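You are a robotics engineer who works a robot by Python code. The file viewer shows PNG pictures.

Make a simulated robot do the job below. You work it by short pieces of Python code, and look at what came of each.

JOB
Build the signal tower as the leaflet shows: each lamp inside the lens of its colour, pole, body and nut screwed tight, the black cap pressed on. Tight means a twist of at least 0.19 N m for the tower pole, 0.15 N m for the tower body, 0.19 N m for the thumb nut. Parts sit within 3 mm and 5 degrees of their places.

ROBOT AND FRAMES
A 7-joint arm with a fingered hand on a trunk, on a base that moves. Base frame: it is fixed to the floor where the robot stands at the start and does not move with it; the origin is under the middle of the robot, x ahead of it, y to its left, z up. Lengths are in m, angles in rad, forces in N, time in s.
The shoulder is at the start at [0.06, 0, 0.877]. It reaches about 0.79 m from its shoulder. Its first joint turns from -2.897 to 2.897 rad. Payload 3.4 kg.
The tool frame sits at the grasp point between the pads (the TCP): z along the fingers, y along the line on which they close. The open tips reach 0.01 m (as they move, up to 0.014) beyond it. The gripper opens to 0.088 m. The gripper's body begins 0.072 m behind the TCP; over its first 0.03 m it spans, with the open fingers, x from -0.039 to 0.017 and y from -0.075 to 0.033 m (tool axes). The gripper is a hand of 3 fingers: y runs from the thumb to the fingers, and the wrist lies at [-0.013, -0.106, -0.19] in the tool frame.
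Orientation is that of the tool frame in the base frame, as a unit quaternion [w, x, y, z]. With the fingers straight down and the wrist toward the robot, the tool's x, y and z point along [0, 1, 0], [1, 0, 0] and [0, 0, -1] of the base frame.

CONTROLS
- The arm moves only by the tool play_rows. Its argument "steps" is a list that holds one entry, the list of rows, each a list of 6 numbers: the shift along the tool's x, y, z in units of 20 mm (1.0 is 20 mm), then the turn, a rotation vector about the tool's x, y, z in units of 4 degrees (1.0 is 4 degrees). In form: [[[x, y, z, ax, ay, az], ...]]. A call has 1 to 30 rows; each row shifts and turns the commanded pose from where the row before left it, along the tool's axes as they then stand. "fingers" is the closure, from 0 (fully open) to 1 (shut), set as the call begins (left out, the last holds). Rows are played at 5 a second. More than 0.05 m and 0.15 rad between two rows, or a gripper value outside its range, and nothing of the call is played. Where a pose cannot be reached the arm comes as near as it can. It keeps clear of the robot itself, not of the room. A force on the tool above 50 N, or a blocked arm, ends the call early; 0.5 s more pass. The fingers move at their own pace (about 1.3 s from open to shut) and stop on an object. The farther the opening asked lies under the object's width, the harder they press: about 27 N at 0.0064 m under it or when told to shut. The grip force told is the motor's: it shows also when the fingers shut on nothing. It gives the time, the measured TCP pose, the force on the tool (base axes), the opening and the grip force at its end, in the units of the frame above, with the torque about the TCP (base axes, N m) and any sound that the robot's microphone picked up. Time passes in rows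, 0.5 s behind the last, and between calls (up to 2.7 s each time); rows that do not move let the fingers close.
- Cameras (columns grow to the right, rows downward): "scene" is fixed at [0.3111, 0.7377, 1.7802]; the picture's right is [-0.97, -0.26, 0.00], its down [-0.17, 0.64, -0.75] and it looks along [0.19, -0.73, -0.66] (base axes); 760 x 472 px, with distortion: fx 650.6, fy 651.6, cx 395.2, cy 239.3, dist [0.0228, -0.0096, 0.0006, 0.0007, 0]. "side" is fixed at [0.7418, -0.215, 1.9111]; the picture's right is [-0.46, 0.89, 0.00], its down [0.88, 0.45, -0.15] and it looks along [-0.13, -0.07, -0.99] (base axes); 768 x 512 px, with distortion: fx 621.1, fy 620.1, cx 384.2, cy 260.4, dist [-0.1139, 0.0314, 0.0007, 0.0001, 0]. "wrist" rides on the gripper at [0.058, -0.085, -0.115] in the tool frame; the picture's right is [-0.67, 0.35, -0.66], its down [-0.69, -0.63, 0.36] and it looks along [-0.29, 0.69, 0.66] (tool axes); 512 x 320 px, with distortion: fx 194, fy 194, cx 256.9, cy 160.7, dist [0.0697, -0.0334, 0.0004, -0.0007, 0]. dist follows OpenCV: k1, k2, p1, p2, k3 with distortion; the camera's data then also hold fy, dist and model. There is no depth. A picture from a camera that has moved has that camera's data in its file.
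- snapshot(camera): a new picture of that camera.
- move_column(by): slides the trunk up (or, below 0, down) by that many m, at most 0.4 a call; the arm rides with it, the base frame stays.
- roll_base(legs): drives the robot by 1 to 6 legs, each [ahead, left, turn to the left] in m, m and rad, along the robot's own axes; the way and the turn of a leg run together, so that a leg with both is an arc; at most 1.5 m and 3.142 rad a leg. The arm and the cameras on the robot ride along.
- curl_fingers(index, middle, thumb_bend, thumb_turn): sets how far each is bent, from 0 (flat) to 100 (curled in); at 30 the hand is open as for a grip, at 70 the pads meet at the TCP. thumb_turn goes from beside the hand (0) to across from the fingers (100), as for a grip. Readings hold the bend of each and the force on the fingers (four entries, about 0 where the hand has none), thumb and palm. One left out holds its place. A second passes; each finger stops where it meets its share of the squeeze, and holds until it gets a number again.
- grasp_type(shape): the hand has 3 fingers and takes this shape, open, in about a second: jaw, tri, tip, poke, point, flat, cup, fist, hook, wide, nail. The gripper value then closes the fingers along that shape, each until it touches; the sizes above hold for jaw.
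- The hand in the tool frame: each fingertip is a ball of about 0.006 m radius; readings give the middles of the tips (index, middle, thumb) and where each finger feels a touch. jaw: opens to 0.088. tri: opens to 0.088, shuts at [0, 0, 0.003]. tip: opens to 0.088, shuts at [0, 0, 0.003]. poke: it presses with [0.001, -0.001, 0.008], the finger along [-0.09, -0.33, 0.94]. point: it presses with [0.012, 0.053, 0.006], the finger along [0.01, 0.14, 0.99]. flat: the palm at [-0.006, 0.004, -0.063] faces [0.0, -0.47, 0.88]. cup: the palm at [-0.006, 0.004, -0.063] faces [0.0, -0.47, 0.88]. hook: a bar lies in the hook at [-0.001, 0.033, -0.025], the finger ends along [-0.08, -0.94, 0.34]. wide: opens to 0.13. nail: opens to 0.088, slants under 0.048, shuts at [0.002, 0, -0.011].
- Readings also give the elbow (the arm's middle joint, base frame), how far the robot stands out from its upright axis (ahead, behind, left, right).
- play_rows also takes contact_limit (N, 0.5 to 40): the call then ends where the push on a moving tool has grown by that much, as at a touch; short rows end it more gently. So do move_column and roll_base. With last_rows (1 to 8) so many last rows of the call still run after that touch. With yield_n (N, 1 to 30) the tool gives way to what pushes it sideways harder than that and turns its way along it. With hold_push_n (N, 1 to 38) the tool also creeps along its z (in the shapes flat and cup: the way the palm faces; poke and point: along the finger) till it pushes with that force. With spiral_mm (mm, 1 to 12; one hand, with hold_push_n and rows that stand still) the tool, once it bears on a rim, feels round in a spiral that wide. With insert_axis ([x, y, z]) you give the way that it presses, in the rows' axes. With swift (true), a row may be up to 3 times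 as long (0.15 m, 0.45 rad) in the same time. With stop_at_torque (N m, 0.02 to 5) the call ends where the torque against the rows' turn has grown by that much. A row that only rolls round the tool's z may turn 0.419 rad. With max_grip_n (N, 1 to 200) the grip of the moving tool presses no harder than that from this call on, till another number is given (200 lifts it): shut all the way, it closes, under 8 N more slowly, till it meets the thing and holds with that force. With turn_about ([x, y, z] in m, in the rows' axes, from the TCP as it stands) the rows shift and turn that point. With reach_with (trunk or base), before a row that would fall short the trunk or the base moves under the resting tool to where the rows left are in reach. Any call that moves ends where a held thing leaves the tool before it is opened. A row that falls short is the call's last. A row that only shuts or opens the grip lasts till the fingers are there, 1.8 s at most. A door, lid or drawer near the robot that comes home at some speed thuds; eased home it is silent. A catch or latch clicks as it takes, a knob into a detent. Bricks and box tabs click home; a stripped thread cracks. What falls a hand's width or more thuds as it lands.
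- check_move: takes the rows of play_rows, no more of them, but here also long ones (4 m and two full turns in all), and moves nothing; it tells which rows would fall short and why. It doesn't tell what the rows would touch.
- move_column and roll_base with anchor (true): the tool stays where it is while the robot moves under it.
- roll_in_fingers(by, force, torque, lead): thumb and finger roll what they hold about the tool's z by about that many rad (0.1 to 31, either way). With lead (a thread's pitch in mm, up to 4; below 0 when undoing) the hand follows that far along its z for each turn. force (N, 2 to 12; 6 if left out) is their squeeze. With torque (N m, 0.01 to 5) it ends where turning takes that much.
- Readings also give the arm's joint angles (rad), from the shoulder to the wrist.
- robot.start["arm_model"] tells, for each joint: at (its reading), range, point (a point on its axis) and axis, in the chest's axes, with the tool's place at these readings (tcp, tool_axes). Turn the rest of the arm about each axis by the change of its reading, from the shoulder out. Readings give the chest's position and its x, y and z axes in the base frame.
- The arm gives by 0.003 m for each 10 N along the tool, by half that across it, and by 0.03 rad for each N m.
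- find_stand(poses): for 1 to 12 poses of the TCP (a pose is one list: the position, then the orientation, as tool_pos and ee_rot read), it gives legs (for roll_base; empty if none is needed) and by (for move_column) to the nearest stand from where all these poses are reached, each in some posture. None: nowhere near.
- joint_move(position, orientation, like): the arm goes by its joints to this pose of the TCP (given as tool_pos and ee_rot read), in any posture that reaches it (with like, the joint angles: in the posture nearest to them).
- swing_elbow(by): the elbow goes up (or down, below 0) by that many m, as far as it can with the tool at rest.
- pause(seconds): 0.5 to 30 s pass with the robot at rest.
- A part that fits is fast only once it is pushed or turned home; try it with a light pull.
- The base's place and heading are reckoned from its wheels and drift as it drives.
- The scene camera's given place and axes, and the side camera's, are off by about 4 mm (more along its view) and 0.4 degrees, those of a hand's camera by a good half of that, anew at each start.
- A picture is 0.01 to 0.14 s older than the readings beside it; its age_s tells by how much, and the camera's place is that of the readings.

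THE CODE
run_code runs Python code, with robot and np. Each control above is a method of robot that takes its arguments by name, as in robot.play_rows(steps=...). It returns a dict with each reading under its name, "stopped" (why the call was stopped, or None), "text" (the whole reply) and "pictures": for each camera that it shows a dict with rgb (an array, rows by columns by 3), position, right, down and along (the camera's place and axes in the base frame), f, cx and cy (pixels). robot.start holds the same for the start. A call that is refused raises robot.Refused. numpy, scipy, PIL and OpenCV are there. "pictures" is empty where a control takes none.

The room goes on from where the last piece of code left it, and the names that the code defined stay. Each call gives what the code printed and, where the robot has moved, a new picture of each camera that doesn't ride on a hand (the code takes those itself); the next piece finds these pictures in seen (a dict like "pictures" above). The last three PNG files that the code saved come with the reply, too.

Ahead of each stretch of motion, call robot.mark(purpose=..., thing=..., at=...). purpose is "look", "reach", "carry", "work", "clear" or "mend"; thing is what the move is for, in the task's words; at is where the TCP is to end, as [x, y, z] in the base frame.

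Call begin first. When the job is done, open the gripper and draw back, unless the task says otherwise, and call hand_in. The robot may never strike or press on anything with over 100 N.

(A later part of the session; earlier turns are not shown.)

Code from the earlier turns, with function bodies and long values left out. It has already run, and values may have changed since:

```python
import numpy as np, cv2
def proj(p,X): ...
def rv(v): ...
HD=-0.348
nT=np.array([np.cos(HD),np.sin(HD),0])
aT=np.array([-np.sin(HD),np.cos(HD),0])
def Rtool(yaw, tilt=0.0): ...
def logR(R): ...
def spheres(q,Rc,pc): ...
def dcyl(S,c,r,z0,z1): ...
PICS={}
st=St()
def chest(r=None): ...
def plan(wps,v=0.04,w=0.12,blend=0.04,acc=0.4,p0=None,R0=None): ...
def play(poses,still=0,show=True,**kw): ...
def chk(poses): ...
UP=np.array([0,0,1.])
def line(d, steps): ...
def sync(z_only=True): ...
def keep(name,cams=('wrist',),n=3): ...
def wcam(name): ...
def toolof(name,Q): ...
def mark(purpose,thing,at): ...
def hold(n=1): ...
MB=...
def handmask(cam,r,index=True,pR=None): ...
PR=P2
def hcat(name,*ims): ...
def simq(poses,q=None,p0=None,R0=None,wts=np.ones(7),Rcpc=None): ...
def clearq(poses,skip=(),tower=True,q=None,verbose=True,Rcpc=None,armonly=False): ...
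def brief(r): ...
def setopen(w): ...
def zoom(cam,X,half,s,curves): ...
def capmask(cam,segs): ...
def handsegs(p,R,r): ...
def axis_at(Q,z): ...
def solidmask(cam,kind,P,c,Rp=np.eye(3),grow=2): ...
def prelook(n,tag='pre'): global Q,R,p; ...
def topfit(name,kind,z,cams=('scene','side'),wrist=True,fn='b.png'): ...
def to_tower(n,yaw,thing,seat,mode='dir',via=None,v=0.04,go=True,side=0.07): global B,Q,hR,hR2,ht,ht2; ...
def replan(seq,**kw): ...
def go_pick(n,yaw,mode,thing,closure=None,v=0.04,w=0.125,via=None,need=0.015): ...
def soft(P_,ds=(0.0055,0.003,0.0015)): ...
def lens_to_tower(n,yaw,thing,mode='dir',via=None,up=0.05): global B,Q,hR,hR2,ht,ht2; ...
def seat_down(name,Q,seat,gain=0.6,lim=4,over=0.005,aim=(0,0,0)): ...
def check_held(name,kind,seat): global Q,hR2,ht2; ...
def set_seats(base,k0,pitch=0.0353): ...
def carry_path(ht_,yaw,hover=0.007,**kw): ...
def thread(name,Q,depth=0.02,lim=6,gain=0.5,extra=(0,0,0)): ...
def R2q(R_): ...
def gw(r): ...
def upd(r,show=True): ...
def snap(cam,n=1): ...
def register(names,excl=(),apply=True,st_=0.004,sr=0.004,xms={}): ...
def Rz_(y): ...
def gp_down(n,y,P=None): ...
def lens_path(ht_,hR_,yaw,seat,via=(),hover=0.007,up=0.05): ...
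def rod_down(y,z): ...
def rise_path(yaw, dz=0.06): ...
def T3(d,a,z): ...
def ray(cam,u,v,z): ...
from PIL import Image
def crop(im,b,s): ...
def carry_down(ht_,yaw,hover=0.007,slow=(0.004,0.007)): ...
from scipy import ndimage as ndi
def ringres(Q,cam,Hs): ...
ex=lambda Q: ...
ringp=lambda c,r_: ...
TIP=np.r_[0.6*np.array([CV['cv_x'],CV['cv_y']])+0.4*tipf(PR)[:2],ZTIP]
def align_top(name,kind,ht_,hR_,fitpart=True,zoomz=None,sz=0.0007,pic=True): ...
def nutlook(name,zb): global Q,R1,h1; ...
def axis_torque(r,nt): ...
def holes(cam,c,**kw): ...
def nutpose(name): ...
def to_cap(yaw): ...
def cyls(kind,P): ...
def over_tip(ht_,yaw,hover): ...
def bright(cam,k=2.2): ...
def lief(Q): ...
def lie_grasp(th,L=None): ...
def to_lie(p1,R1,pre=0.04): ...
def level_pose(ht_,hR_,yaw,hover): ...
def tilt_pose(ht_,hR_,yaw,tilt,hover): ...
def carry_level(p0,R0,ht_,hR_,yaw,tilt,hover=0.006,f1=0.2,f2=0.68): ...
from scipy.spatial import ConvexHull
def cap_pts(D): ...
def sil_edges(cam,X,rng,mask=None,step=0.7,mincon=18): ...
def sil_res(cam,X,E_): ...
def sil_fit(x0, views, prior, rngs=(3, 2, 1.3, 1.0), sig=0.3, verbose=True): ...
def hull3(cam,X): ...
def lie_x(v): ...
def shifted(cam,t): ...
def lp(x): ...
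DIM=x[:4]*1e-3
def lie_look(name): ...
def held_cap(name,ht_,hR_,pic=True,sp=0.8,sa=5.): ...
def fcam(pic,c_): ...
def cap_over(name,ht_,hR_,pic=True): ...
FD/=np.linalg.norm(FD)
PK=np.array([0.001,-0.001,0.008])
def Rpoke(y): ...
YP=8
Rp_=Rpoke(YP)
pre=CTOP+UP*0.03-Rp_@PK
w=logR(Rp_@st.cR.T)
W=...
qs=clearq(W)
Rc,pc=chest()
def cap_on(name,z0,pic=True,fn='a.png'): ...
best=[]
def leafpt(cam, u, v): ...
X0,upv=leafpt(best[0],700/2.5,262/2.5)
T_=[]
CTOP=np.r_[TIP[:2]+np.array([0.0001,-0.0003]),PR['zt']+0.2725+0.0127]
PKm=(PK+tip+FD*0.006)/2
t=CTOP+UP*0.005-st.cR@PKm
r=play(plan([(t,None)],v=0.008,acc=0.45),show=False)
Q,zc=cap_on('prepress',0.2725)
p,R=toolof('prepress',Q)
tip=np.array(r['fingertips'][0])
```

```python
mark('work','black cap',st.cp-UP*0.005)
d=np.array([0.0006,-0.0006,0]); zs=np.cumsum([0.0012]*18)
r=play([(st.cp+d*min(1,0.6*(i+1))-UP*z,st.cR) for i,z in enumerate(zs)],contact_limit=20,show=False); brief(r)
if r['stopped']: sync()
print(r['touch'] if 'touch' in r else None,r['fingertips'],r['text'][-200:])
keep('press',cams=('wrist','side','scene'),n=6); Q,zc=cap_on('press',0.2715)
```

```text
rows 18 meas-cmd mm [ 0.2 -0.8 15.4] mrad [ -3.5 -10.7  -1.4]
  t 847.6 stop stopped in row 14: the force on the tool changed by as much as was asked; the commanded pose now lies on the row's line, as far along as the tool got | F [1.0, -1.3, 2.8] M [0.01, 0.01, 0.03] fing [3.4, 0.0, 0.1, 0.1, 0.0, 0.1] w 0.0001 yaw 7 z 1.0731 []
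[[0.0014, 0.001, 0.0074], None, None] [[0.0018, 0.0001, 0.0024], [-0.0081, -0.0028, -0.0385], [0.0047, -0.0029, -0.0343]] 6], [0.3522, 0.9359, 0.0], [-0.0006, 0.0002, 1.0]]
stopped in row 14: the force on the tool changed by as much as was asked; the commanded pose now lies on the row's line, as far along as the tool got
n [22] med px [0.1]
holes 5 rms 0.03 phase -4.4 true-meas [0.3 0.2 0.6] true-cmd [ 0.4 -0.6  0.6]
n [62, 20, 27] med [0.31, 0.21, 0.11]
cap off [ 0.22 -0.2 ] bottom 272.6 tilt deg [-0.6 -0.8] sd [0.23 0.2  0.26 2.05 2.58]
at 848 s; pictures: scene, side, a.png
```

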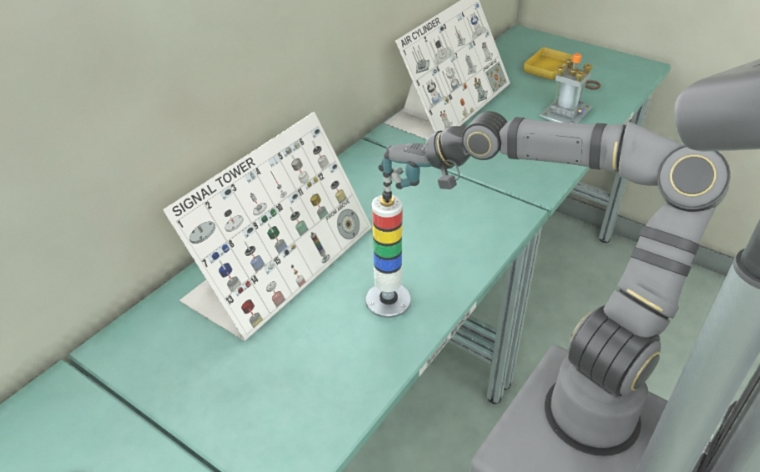

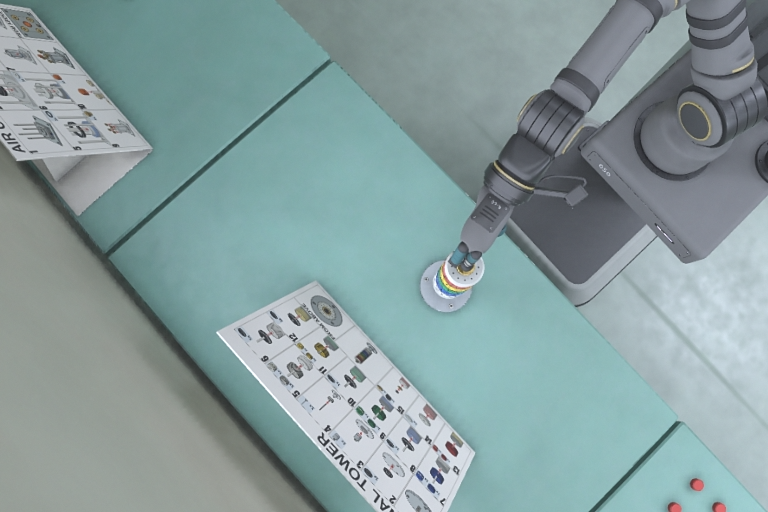

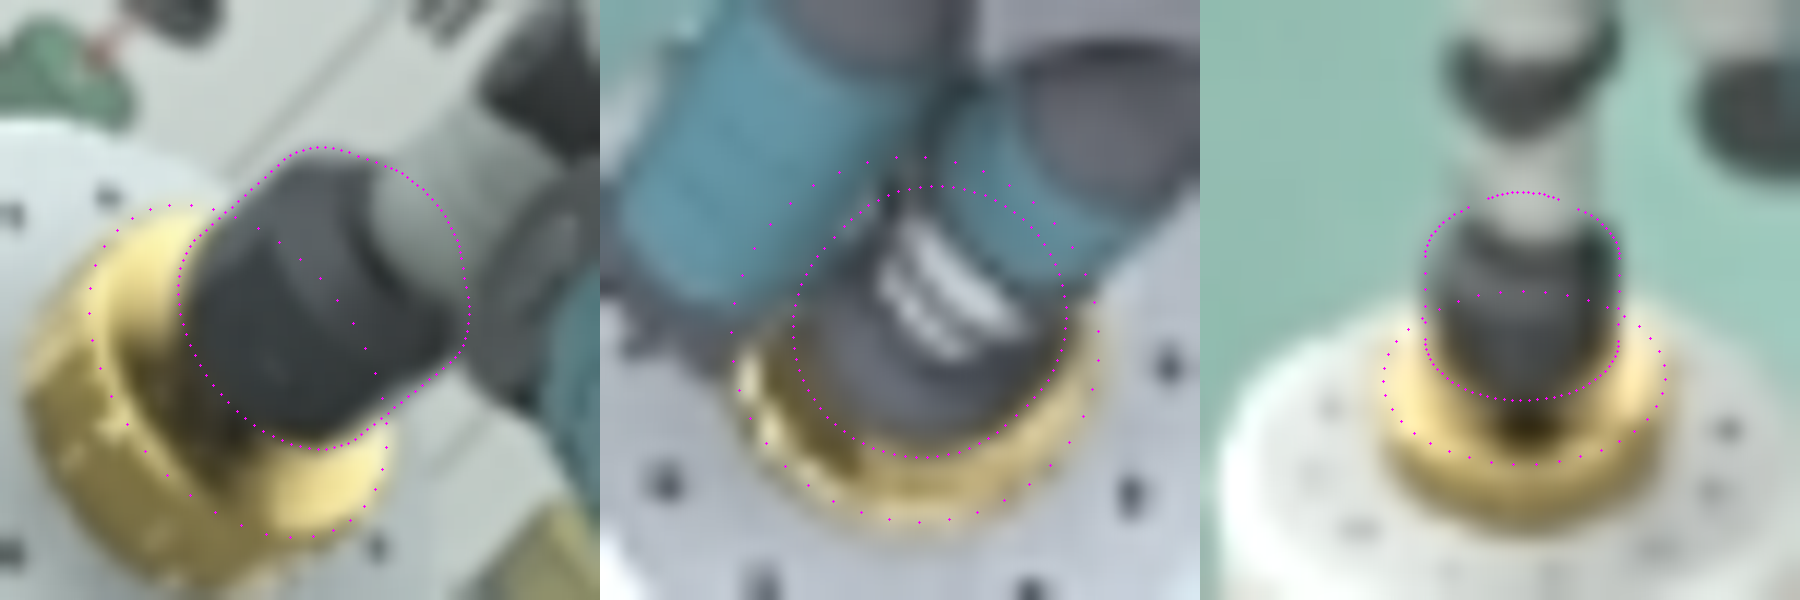

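```python
names=[]
for nm,v in PICS.items():
    if isinstance(v,dict) and 'wrist' in v and 'r' in v:
        try: cam=wcam(nm)(PR)
        except Exception: continue
        D=X0-cam['position']; dist=np.linalg.norm(D); uv=proj(cam,np.array([X0,X0-upv*0.06]))
        nrm=np.cross(aT,upv); inc=abs(D@nrm)/dist
        if D@cam['along']>0 and (uv>3).all() and (uv[:,0]<509).all() and (uv[:,1]<317).all() and not MB[uv[:,1].astype(int),uv[:,0].astype(int)].any():
            res=np.linalg.norm(proj(cam,X0+upv*0.001)[0]-uv[0]); resw=np.linalg.norm(proj(cam,X0+aT*0.001)[0]-uv[0]); names.append((res,resw,nm))
names.sort(reverse=True); print([(round(a,2),round(b,2),n) for a,b,n in names[:14]])
gx,gy=np.meshgrid(np.linspace(0.022,-0.022,352),np.linspace(0.028,-0.068,768)); P3=X0+gx.reshape(-1,1)*aT+gy.reshape(-1,1)*upv
def rect(nm):
    cam=wcam(nm)(PR); uv=proj(cam,P3).astype(np.float32); return cv2.remap(cam['rgb'].astype(np.float32),uv[:,0].reshape(gx.shape),uv[:,1].reshape(gx.shape),cv2.INTER_LANCZOS4)
sel=[n for a,b,n in sorted(names,key=lambda t:-t[0]*t[1])[:5]]; print(sel)
hcat('a.png',*[Image.fromarray(np.clip(rect(n)*1.4,0,255).astype(np.uint8)) for n in sel])
```

```text
[(np.float64(1.23), np.float64(0.63), 'gnut'), (np.float64(1.23), np.float64(0.62), 'lnut'), (np.float64(1.18), np.float64(1.08), 'bodyTurn1'), (np.float64(1.14), np.float64(1.0), 'glensR'), (np.float64(1.14), np.float64(1.0), 'llensR'), (np.float64(1.1), np.float64(0.38), 'lcap2'), (np.float64(1.1), np.float64(0.38), 'gcap'), (np.float64(1.09), np.float64(0.38), 'lcap'), (np.float64(1.07), np.float64(0.71), 'llensG'), (np.float64(1.06), np.float64(0.7), 'glensG'), (np.float64(0.99), np.float64(0.22), 'llie2'), (np.float64(0.99), np.float64(0.23), 'llie'), (np.float64(0.99), np.float64(0.22), 'glie'), (np.float64(0.95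), np.float64(0.61), 'prenut')]
['bodyTurn1', 'glensR', 'llensR', 'prelensR', 'gnut']
at 848 s; pictures: a.png
```

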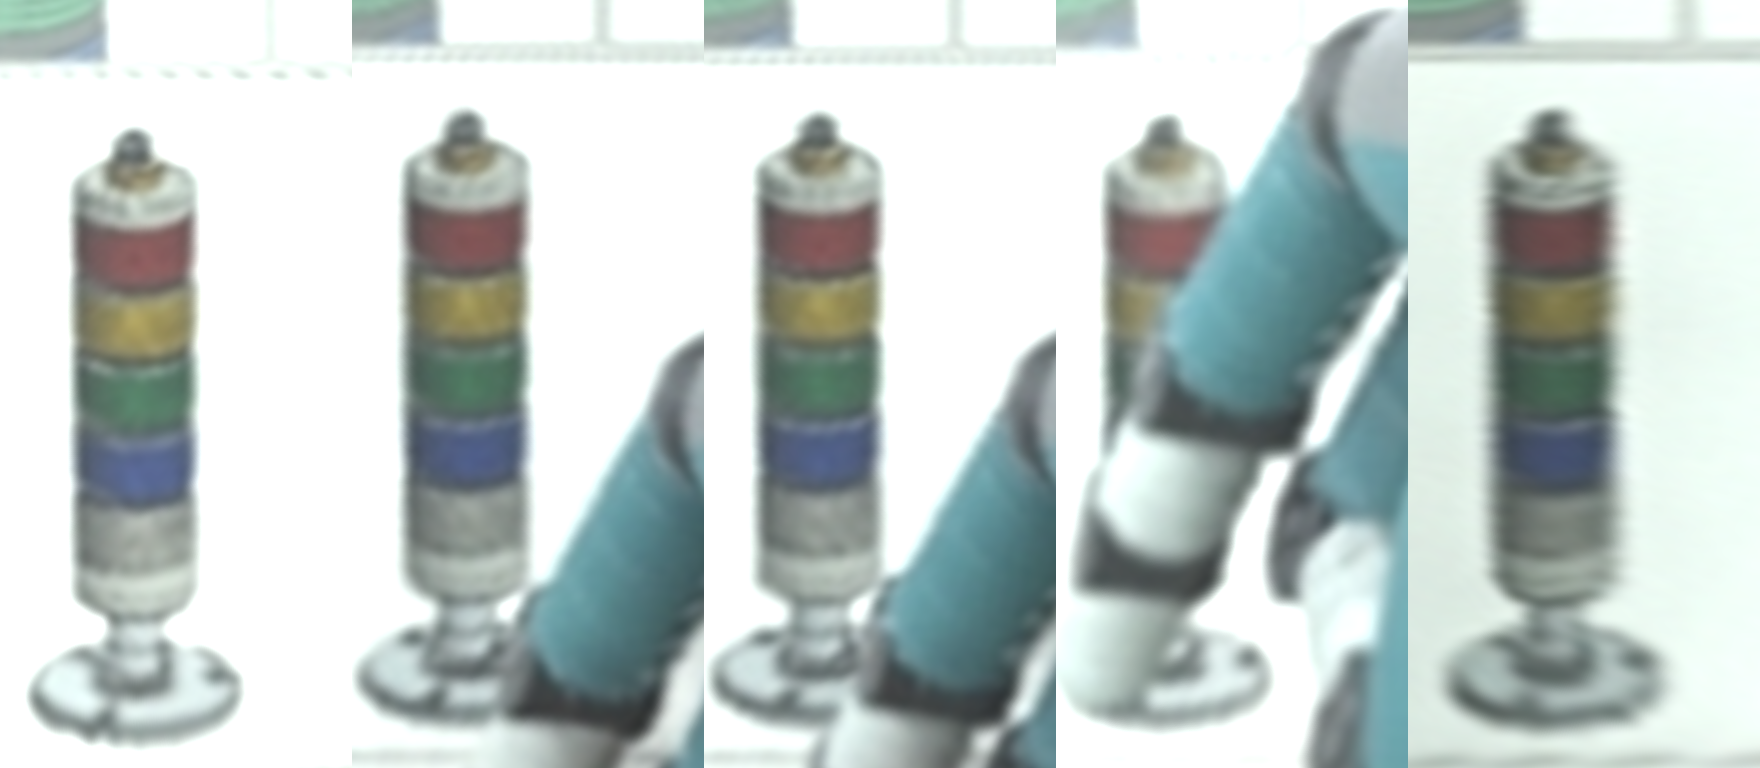

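```python
ref=rect('bodyTurn1'); stack=[]
def norm(im): return im/np.percentile(im[100:700,:].reshape(-1,3),92,axis=0)
refn=norm(ref)
for n in ('bodyTurn1','glensR','llensR','prelensR','gnut','lnut','llensG','glensG'):
    im=norm(rect(n)); a=refn[90:480,40:230].astype(np.float32); 
    sc=cv2.matchTemplate(im.astype(np.float32),refn[110:330,60:210].astype(np.float32),cv2.TM_CCOEFF_NORMED); iy,ix=np.unravel_index(sc.argmax(),sc.shape)
    stack.append(ndi.shift(im,(110-iy,60-ix,0),order=1,mode='nearest')); print(n,iy-110,ix-60,round(float(sc.max()),3))
avg=np.mean([stack[i] for i in (0,1,2,4,6,7)],0); full=stack[0]
print(PR['ba_r'],PR['ba_h'])
import PIL.ImageDraw as ID
def render(v,zc,shape=(768,352),K=2):
    s,e,u0,v0=v[:4]; im=Image.new('RGB',(shape[1]*K,shape[0]*K),(255,255,255)); d=ID.Draw(im); ph=np.linspace(0,2*np.pi,90)
    def circ(r_,z): return np.c_[u0+s*r_*np.cos(ph),v0-s*z*np.cos(e)+s*r_*np.sin(e)*np.sin(ph)]*K
    def fr(r0,z0,r1,z1,col):
        P_=np.vstack([circ(r0,z0),circ(r1,z1)]); H_=[tuple(p) for p in P_[ConvexHull(P_).vertices]]; d.polygon(H_,fill=col); d.line(H_+H_[:1],fill=(40,40,40),width=int(v[4]*K)); T_=[tuple(p) for p in circ(r1,z1)]; d.line(T_,fill=(90,90,90),width=int(v[4]*K*0.6))
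    fr(PR['ba_r']*1e3,0,PR['ba_r']*1e3,PR['ba_h']*1e3,(215,220,230)); fr(18,8,18,15,(110,110,110)); fr(12.3,15,12.3,54,(200,205,210)); fr(28,54.2,28,77,(215,215,210))
    for z,col in zip((78.2,113.8,149.5,185.3,221.0),((160,160,160),(95,105,170),(80,130,95),(175,150,75),(160,80,85))):
        fr(28,z,28,z+28,col)
        if z<200: fr(28,z+28,28,z+35.4,(85,85,85))
    fr(27,249,27,257,(205,205,200)); fr(27,257,23,260.3,(215,215,210)); fr(13,260.5,13,268.4,(170,145,90)); fr(2.9,268.4,2.9,276.9,(180,180,180))
    fr(8.8,zc,8.8,zc+9.5,(60,60,60)); fr(8.8,zc+9.5,5.6,zc+12.6,(70,70,70))
    a=np.array(im).astype(np.float32)/255; a=cv2.resize(a,(shape[1],shape[0]),interpolation=cv2.INTER_AREA); return ndi.gaussian_filter(a,(v[5],v[5],0))
from scipy.optimize import minimize
def cost(v,zc,rows,img):
    a=render(np.r_[v[0],v[1]/100,v[2],v[3],2.5,4.0],zc); return float(((a[rows,20:260]-np.clip(img[rows,20:260],0,1))**2).mean())
S=minimize(lambda v:cost(v,270.5,slice(175,755),full),[2.12,45,135,703],method='Nelder-Mead',options=dict(initial_simplex=np.array([2.12,45,135,703])+np.vstack([np.zeros(4),np.diag([0.03,4,2,4])]),xatol=0.02,fatol=1e-7,maxfev=220)); print(S.x,S.fun); v_=S.x
for img,nm in ((full,'best'),(avg,'avg')): print(nm,[(zc,round(cost(v_,zc,slice(105,200),img)*1e3,2)) for zc in (267,268.5,270,271.5,272.5,274,276)])
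vv=np.r_[v_[0],v_[1]/100,v_[2],v_[3],2.5,4.0]
hcat('a.png',*[Image.fromarray(np.clip(a[90:330,40:230]*255,0,255).astype(np.uint8)).resize((440,556),Image.BICUBIC) for a in (full,avg,render(vv,268.5),render(vv,272.5))])
hcat('b.png',*[Image.fromarray(np.clip(a*255,0,255).astype(np.uint8)) for a in (full,render(vv,272.5))])
```

```text
bodyTurn1 0 0 1.0
glensR -18 -21 0.996
llensR -15 -19 0.997
prelensR -15 -25 0.904
gnut -18 9 0.988
lnut -19 11 0.988
llensG -22 -27 0.985
glensG -20 -32 0.984
0.04654164658854307 0.007592716570597267
[  2.1749  41.8954 134.0555 699.7481] 0.01063811220228672
best [(267, 5.3), (268.5, 4.39), (270, 3.93), (271.5, 4.11), (272.5, 4.61), (274, 5.85), (276, 8.41)]
avg [(267, 4.89), (268.5, 4.19), (270, 3.91), (271.5, 4.22), (272.5, 4.76), (274, 6.01), (276, 8.49)]
at 848 s; pictures: a.png, b.png
```

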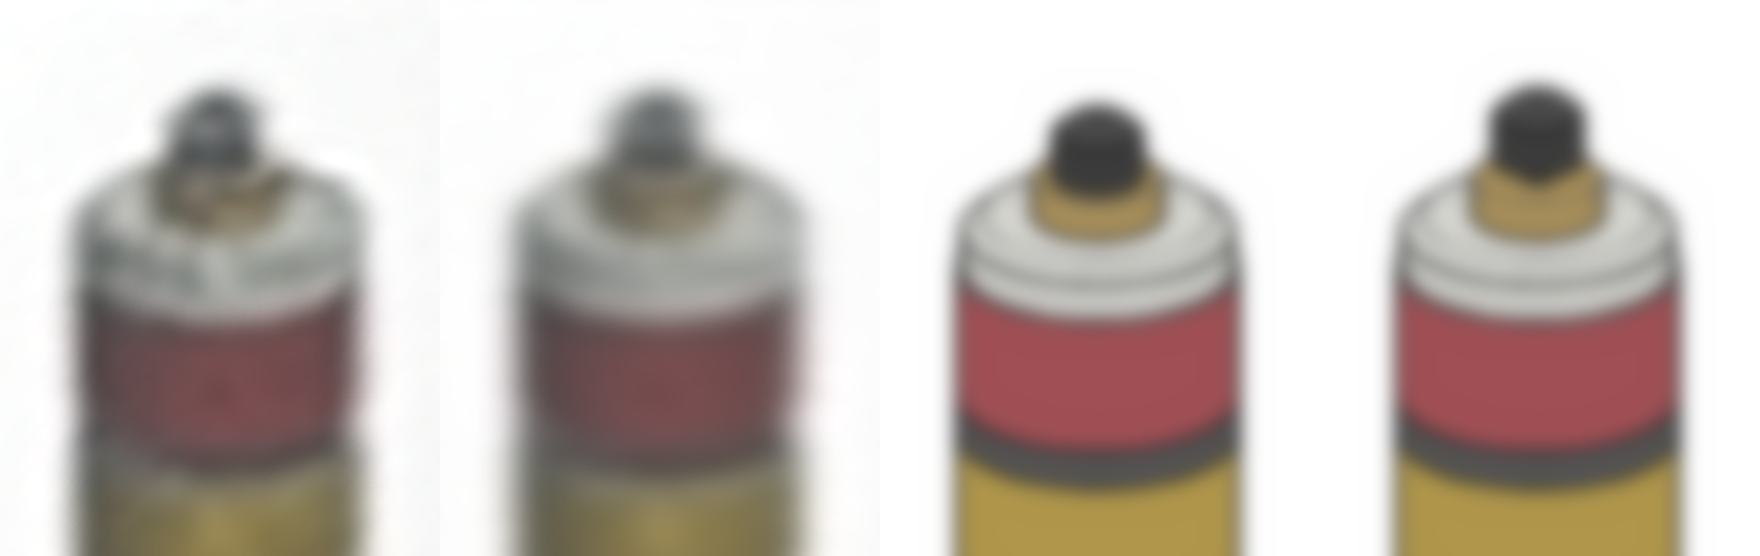

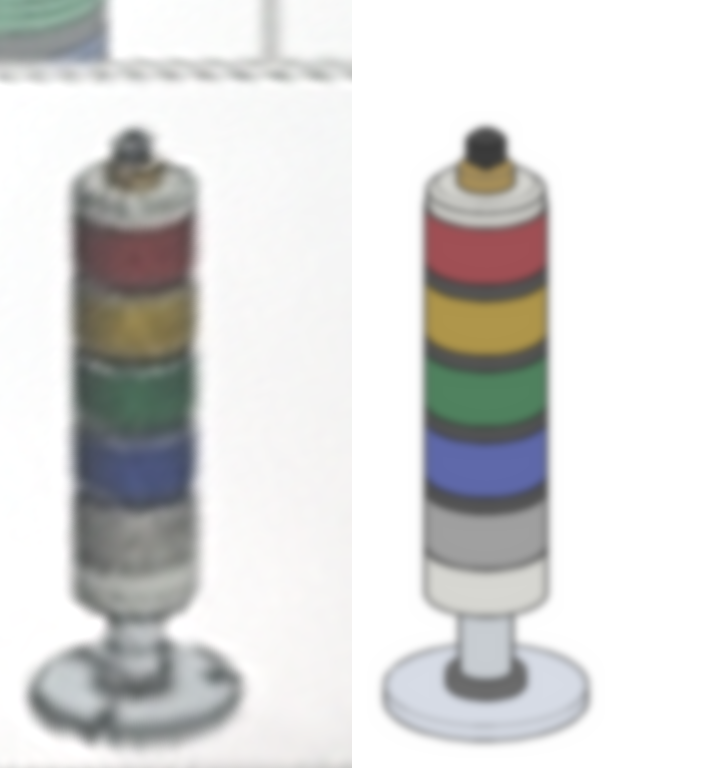

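```python
p,R=toolof('press',Q); st.cp=st.cp+(p-st.cp)*0.5
Rt=Rz_(8); CB=np.r_[TIP[:2]+np.array([0.0002,-0.0003]),PR['zt']+0.2725]; gq=CB-Rt@np.array([0.0005,-0.001,0.0088])
up_=gq+UP*0.034; w=logR(Rt@st.cR.T)
W=[(st.cp+UP*0.004,st.cR)]+plan([(st.cp+UP*0.016,rv(w*0.3)@st.cR),(up_,Rt)],p0=st.cp+UP*0.004,R0=st.cR,v=0.012,w=0.1,blend=0.008,acc=0.5)
mark('reach','black cap',gq)
assert chk(W)
r=play(W,show=False); brief(r)
r=upd(robot.grasp_type(shape='tip'),False); brief(r); print(r['fingertips'])
keep('pulla',cams=('wrist','side','scene'),n=4); Q,zc=cap_on('pulla',0.2725,fn='b.png'); p,R=toolof('pulla',Q); st.cp=st.cp+(p-st.cp)*0.5
r=play(plan([(gq+UP*0.012,Rt),(gq,Rt)],v=0.01,acc=0.4,blend=0.005),fingers=0.58,show=False); brief(r); print(r['fingertips'])
keep('pullb',cams=('wrist','side','scene'),n=4); Q,zc=cap_on('pullb',0.2725); p,R=toolof('pullb',Q); print('cap base in tool',np.round(R.T@(CB-p)*1e3,1))
```

```text
every row is in reach
rows 6 meas-cmd mm [-1.4  1.   0.2] mrad [ 2.5 -3.1  1.2]
  t 849.4 stop None | F [-0.1, 0.7, -0.6] M [0.02, 0.02, 0.04] fing [0.0, 0.0, 0.0, 0.1, 0.1, 0.1] w 0.0001 yaw 8 z 1.097 []
  t 850.3 stop None | F [0.1, 0.5, -0.1] M [-0.01, 0.02, 0.02] fing [0.1, 0.0, 0.0, 0.1, 0.0, 0.0] w 0.0793 yaw 8 z 1.0969 []
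[[-0.0003, 0.0461, 0.0028], [-0.0081, -0.0028, -0.0385], [0.0003, -0.0471, 0.0025]]
n [58] med px [0.23]
holes 6 rms 0.06 phase -4.2 true-meas [-0.1 -0.3 -0.6] true-cmd [-1.2  0.6 -0.5]
n [83, 0, 41] med [0.14, None, 0.19]
cap off [-0.03 -0.34] bottom 272.4 tilt deg [0.2 0.3] sd [0.21 0.23 0.37 2.5  2.25]
rows 5 meas-cmd mm [ 0.3  0.4 -0.1] mrad [-1.6 -1.3  1.2]
  t 860.0 stop None | F [-0.2, -0.2, -0.3] M [0.0, 0.01, -0.01] fing [0.0, 0.0, 0.0, 0.2, 0.0, 0.1] w 0.0336 yaw 8 z 1.0627 []
[[0.0003, 0.0223, 0.0038], [-0.0067, -0.0024, -0.0398], [-0.0008, -0.0242, 0.0028]]
n [62] med px [0.13]
holes 3 rms 0.05 phase -4.4 true-meas [-1.2  0.1 -1. ] true-cmd [-0.8  0.5 -1.1]
n [67, 0, 40] med [0.11, None, 0.13]
cap off [ 0.14 -0.33] bottom 272.6 tilt deg [-0.3 -0.4] sd [0.23 0.3  0.35 2.28 2.07]
cap base in tool [ 0.2 -0.1  7.7]
at 860 s; pictures: scene, side, b.png, a.png
```

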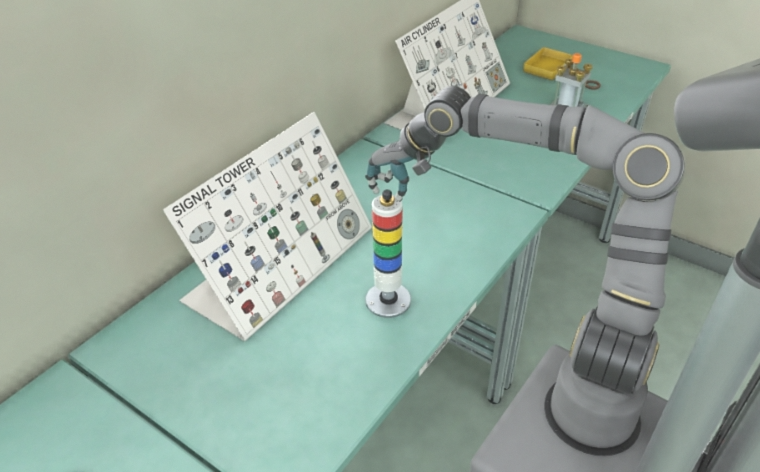

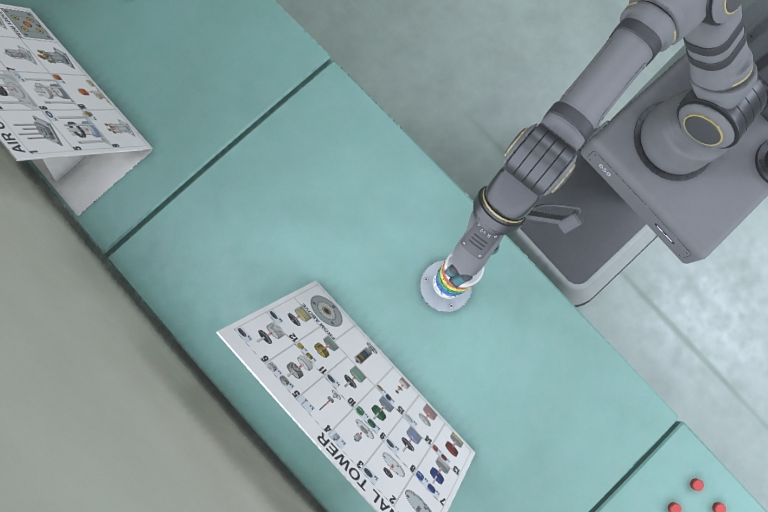

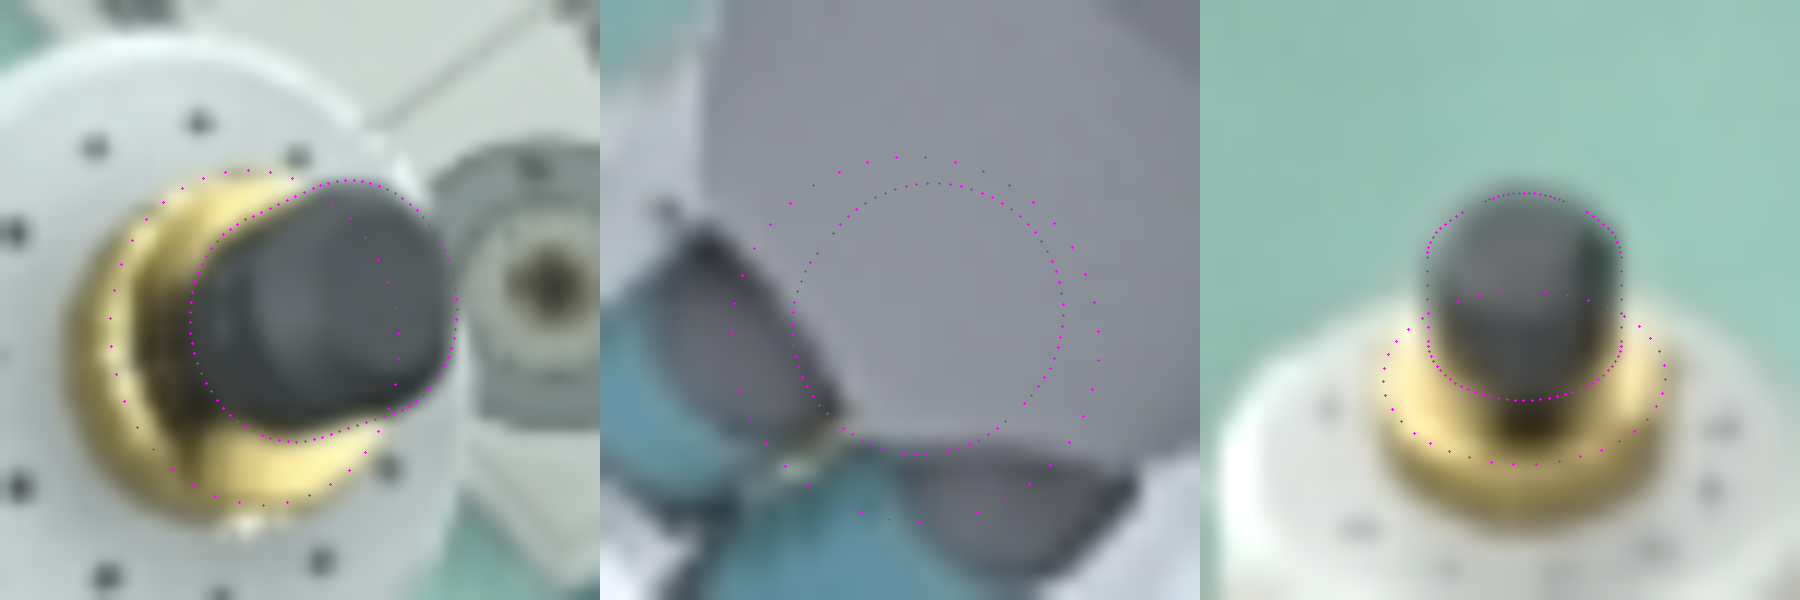

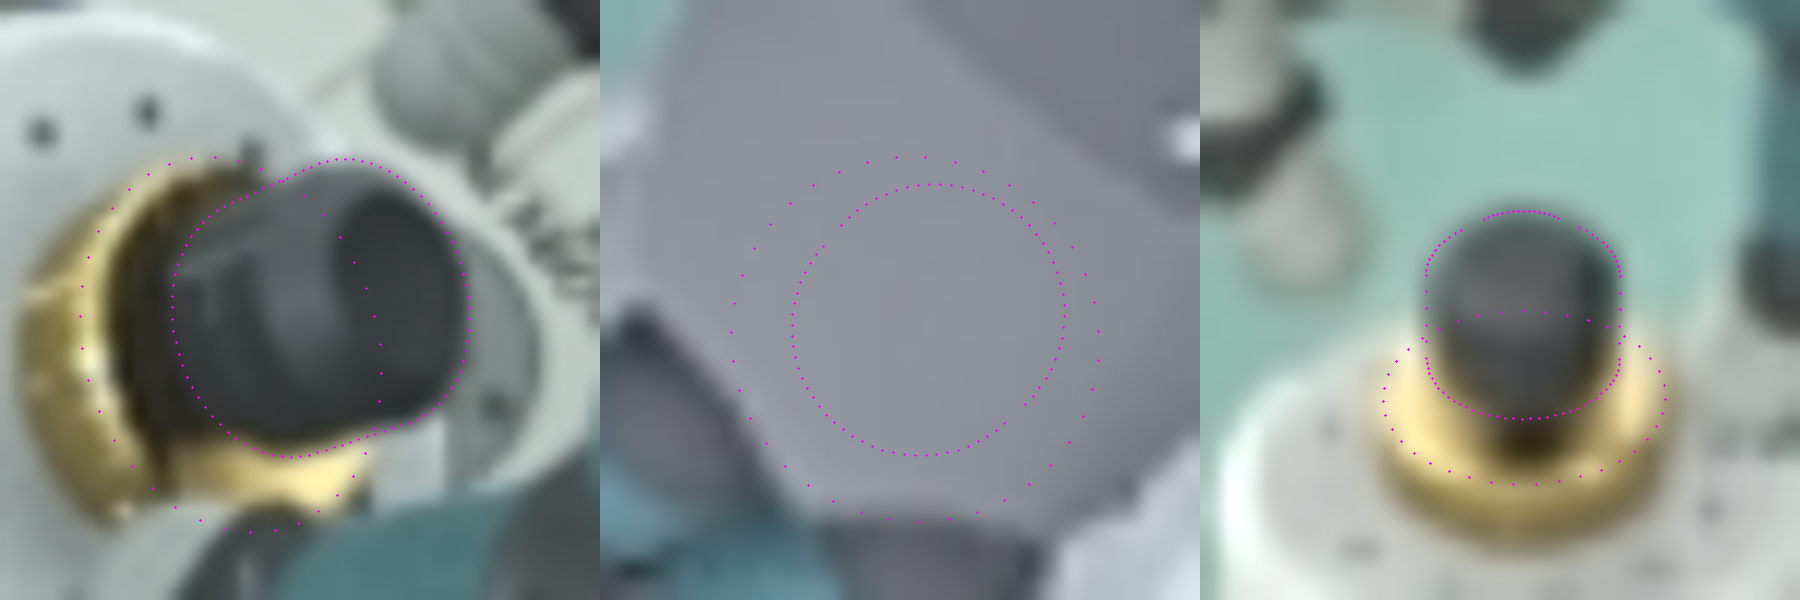

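```python
mark('work','black cap',st.cp+UP*0.002)
r=play([],still=6,fingers=1.0,max_grip_n=4,show=False); brief(r); print(r['fingertips'],r.get('touch'),r.get('mean force'))
if r['stopped']: sync(False)
if min(r['finger forces'][0],r['finger forces'][4])>1.5:
    r=play(line(UP,[0.0007]*6),contact_limit=1.5,show=False); brief(r); print(r['fingertips'],r.get('touch'))
    if r['stopped']: sync()
keep('pullc',cams=('wrist','side','scene'),n=6); Q,zc=cap_on('pullc',0.2725); p,R=toolof('pullc',Q); print('cap base in tool',np.round(R.T@(np.r_[CB[:2],PR['zt']+zc]-p)*1e3,1))
```

```text
rows 6 meas-cmd mm [0.3 0.6 0. ] mrad [-3.1 -2.5  1.2]
  t 862.1 stop None | F [0.3, 0.3, -0.4] M [0.0, -0.02, -0.04] fing [5.4, 0.0, 0.0, 0.0, 5.4, 0.0] w 0.009 yaw 8 z 1.0628 []
[[-0.0002, 0.0122, 0.0039], [-0.0068, -0.0024, -0.0464], [-0.0003, -0.0143, 0.0033]] [[-0.0001, 0.0081, 0.0038], None, [0.0006, -0.0089, 0.0029]] [0.09, 0.01, 0.11]
rows 6 meas-cmd mm [ 0.2  0.4 -3.9] mrad [-3.1 -2.5  1.2]
  t 863.3 stop stopped in row 3: the force on the tool changed by as much as was asked; the commanded pose now lies on the row's line, as far along as the tool got | F [0.3, -0.3, 0.0] M [-0.03, -0.01, 0.03] fing [5.4, 0.0, 0.0, 0.0, 5.2, 0.1] w 0.0086 yaw 8 z 1.0631 []
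[[-0.0002, 0.0122, 0.0039], [-0.0068, -0.0024, -0.0464], [-0.0003, -0.0143, 0.0033]] [[0.0001, 0.0087, 0.0036], None, [0.0011, -0.0087, 0.0029]]
n [62] med px [0.15]
holes 5 rms 0.05 phase -4.5 true-meas [-1.1  0.2 -1. ] true-cmd [-0.9  0.6 -1. ]
n [12, 0, 8] med [0.04, None, 0.03]
cap off [-0.09 -0.13] bottom 273.0 tilt deg [ 0.7 -0.1] sd [0.43 0.43 0.54 5.46 5.86]
cap base in tool [ 0.1 -0.   7.6]
at 863 s; pictures: scene, side, a.png
```

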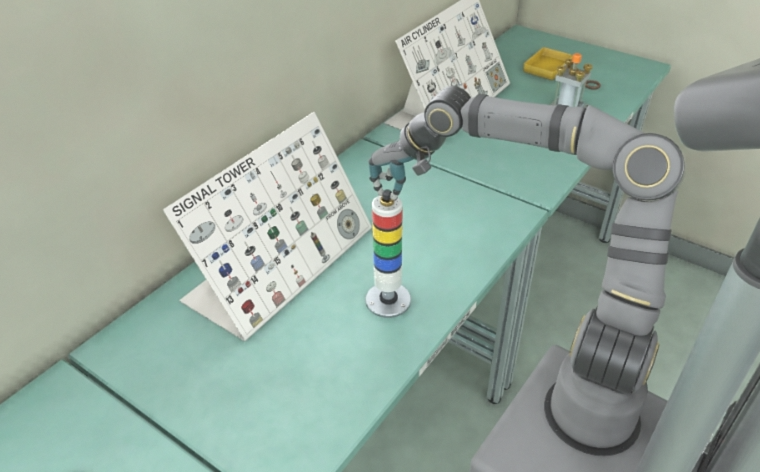

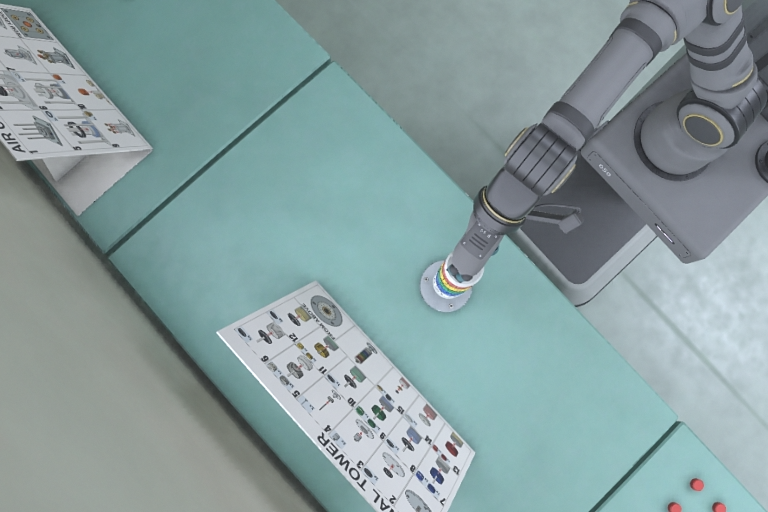

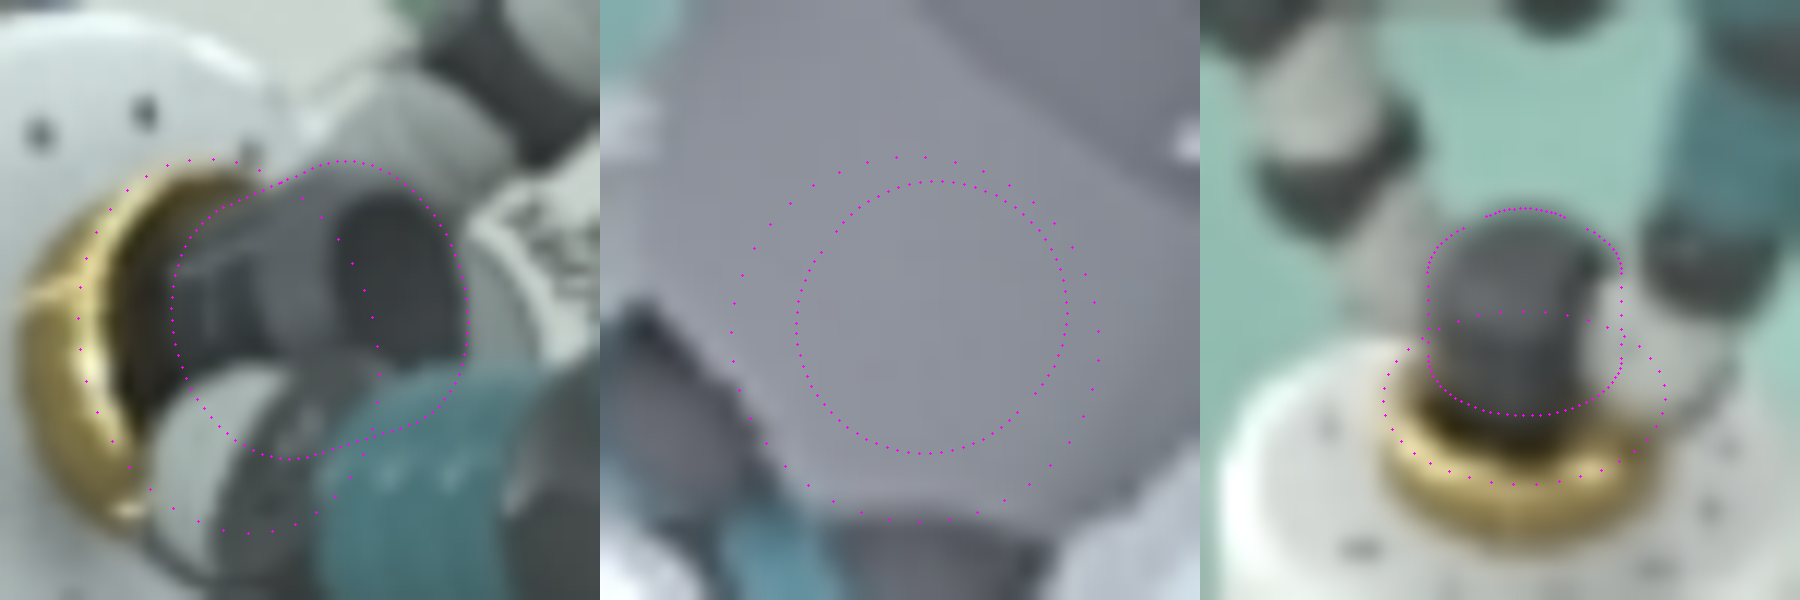

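```python
setopen(0.08)
end=st.cp+UP*0.085-nT*0.085-aT*0.03
W=hold(2)+plan([(st.cp+UP*0.05,st.cR),(end,Rtool(HD+np.radians(8),np.radians(15)))],v=0.022,acc=0.4,blend=0.025)
clearq(W)
mark('clear','signal tower',end)
assert chk(W)
r=play(W,fingers=0.0,show=False); brief(r)
keep('final',cams=('wrist','side','scene'),n=10); kk=PICS['final']
cs_,cd_=fcam(kk['scene'],'scene'),fcam(kk['side'],'side')
hcat('a.png',zoom(cs_,axis_at(PR,0.14),72,6,[]),Image.fromarray(kk['wrist']['rgb']).resize((1024,640)))
hcat('b.png',zoom(cd_,TIP,40,8,[]),zoom(cs_,TIP,22,14,[]))
```

```text
n 11 err 0 lim 0.67(j3) step 0.09 q [ 1.84  0.72  1.9   1.6  -0.36  1.15 -0.11] sw -54 | tower 18(r0,s6), trod 21(r0,s12), leaf 234(r0,s0)
every row is in reach
rows 11 meas-cmd mm [-1.4  0.5  1.7] mrad [-0.9 -0.2  2.1]
  t 867.6 stop None | F [0.2, -0.2, 0.3] M [-0.02, -0.01, -0.01] fing [0.0, 0.0, 0.1, 0.0, 0.0, 0.1] w 0.084 yaw 8 z 1.1498 []
at 868 s; pictures: scene, side, a.png, b.png
```

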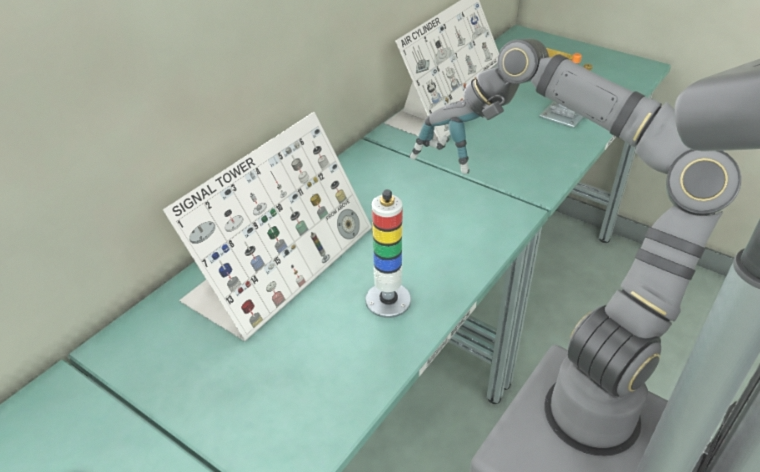

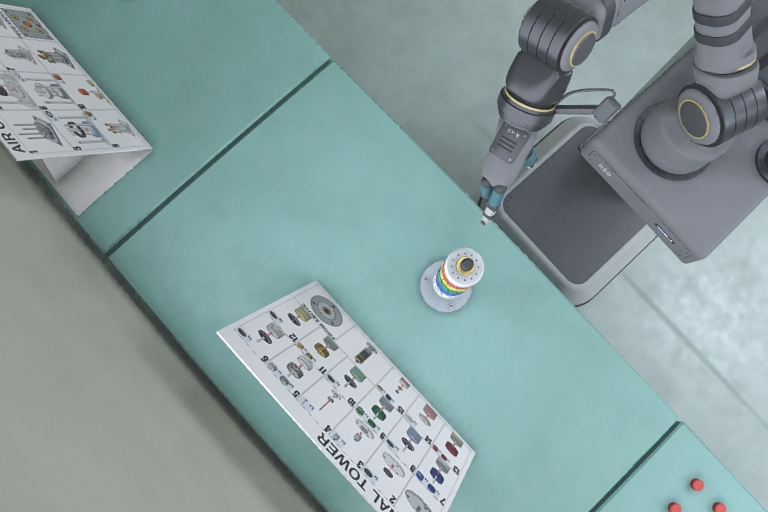

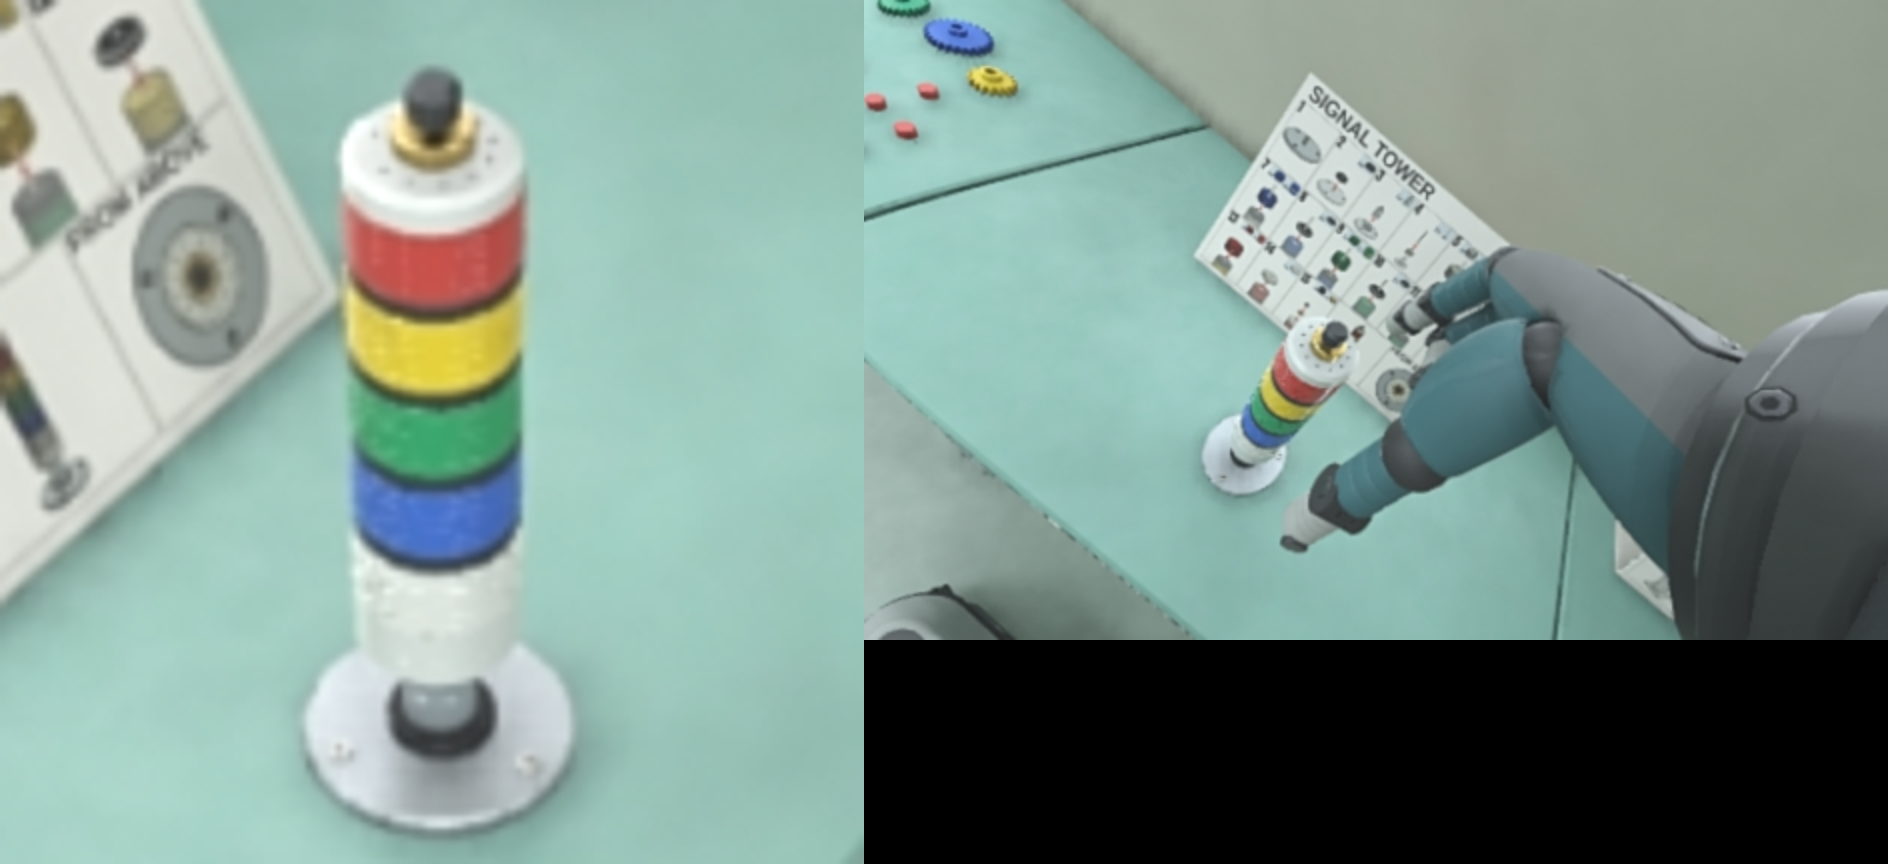

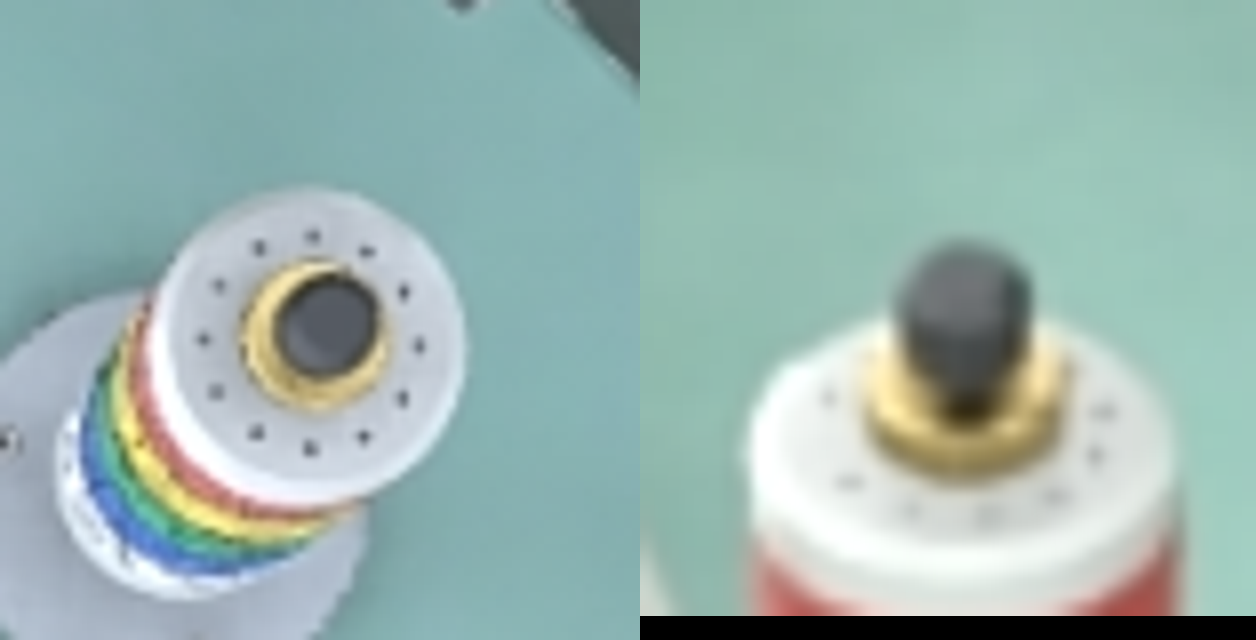

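```python
cams={'side':cd_,'scene':cs_}
def wp(x): return cap_pts(DIM)@rv(np.array([x[3],x[4],0])*1e-2).T+np.r_[TIP[:2],PR['zt']+0.2725]+x[:3]*1e-3
x,sd=sil_fit(np.zeros(5),[((lambda x,c_=c_:cams[c_]),wp,None) for c_ in cams],lambda x:np.r_[x[:2]/1,x[2]/3,x[3:]/8],rngs=(2,1.5,1.0))
print('cap off',np.round(x[:2],1),'bottom %.1f'%(272.5+x[2]),'tilt',np.round(np.degrees(x[3:]*1e-2),1))
S0=robot.start['pictures']
a=Image.new('RGB',(1536,1000))
for i,c_ in enumerate(('scene','side')):
    a.paste(Image.fromarray(S0[c_]['rgb']),(0,480*i)); a.paste(Image.fromarray(kk[c_]['rgb']),(768,480*i))
a.save('a.png')
```

```text
n [61, 41] med [0.1, 0.16]
cap off [-0.2  0. ] bottom 273.2 tilt [-0.6 -0.2]
at 868 s; pictures: a.png
```

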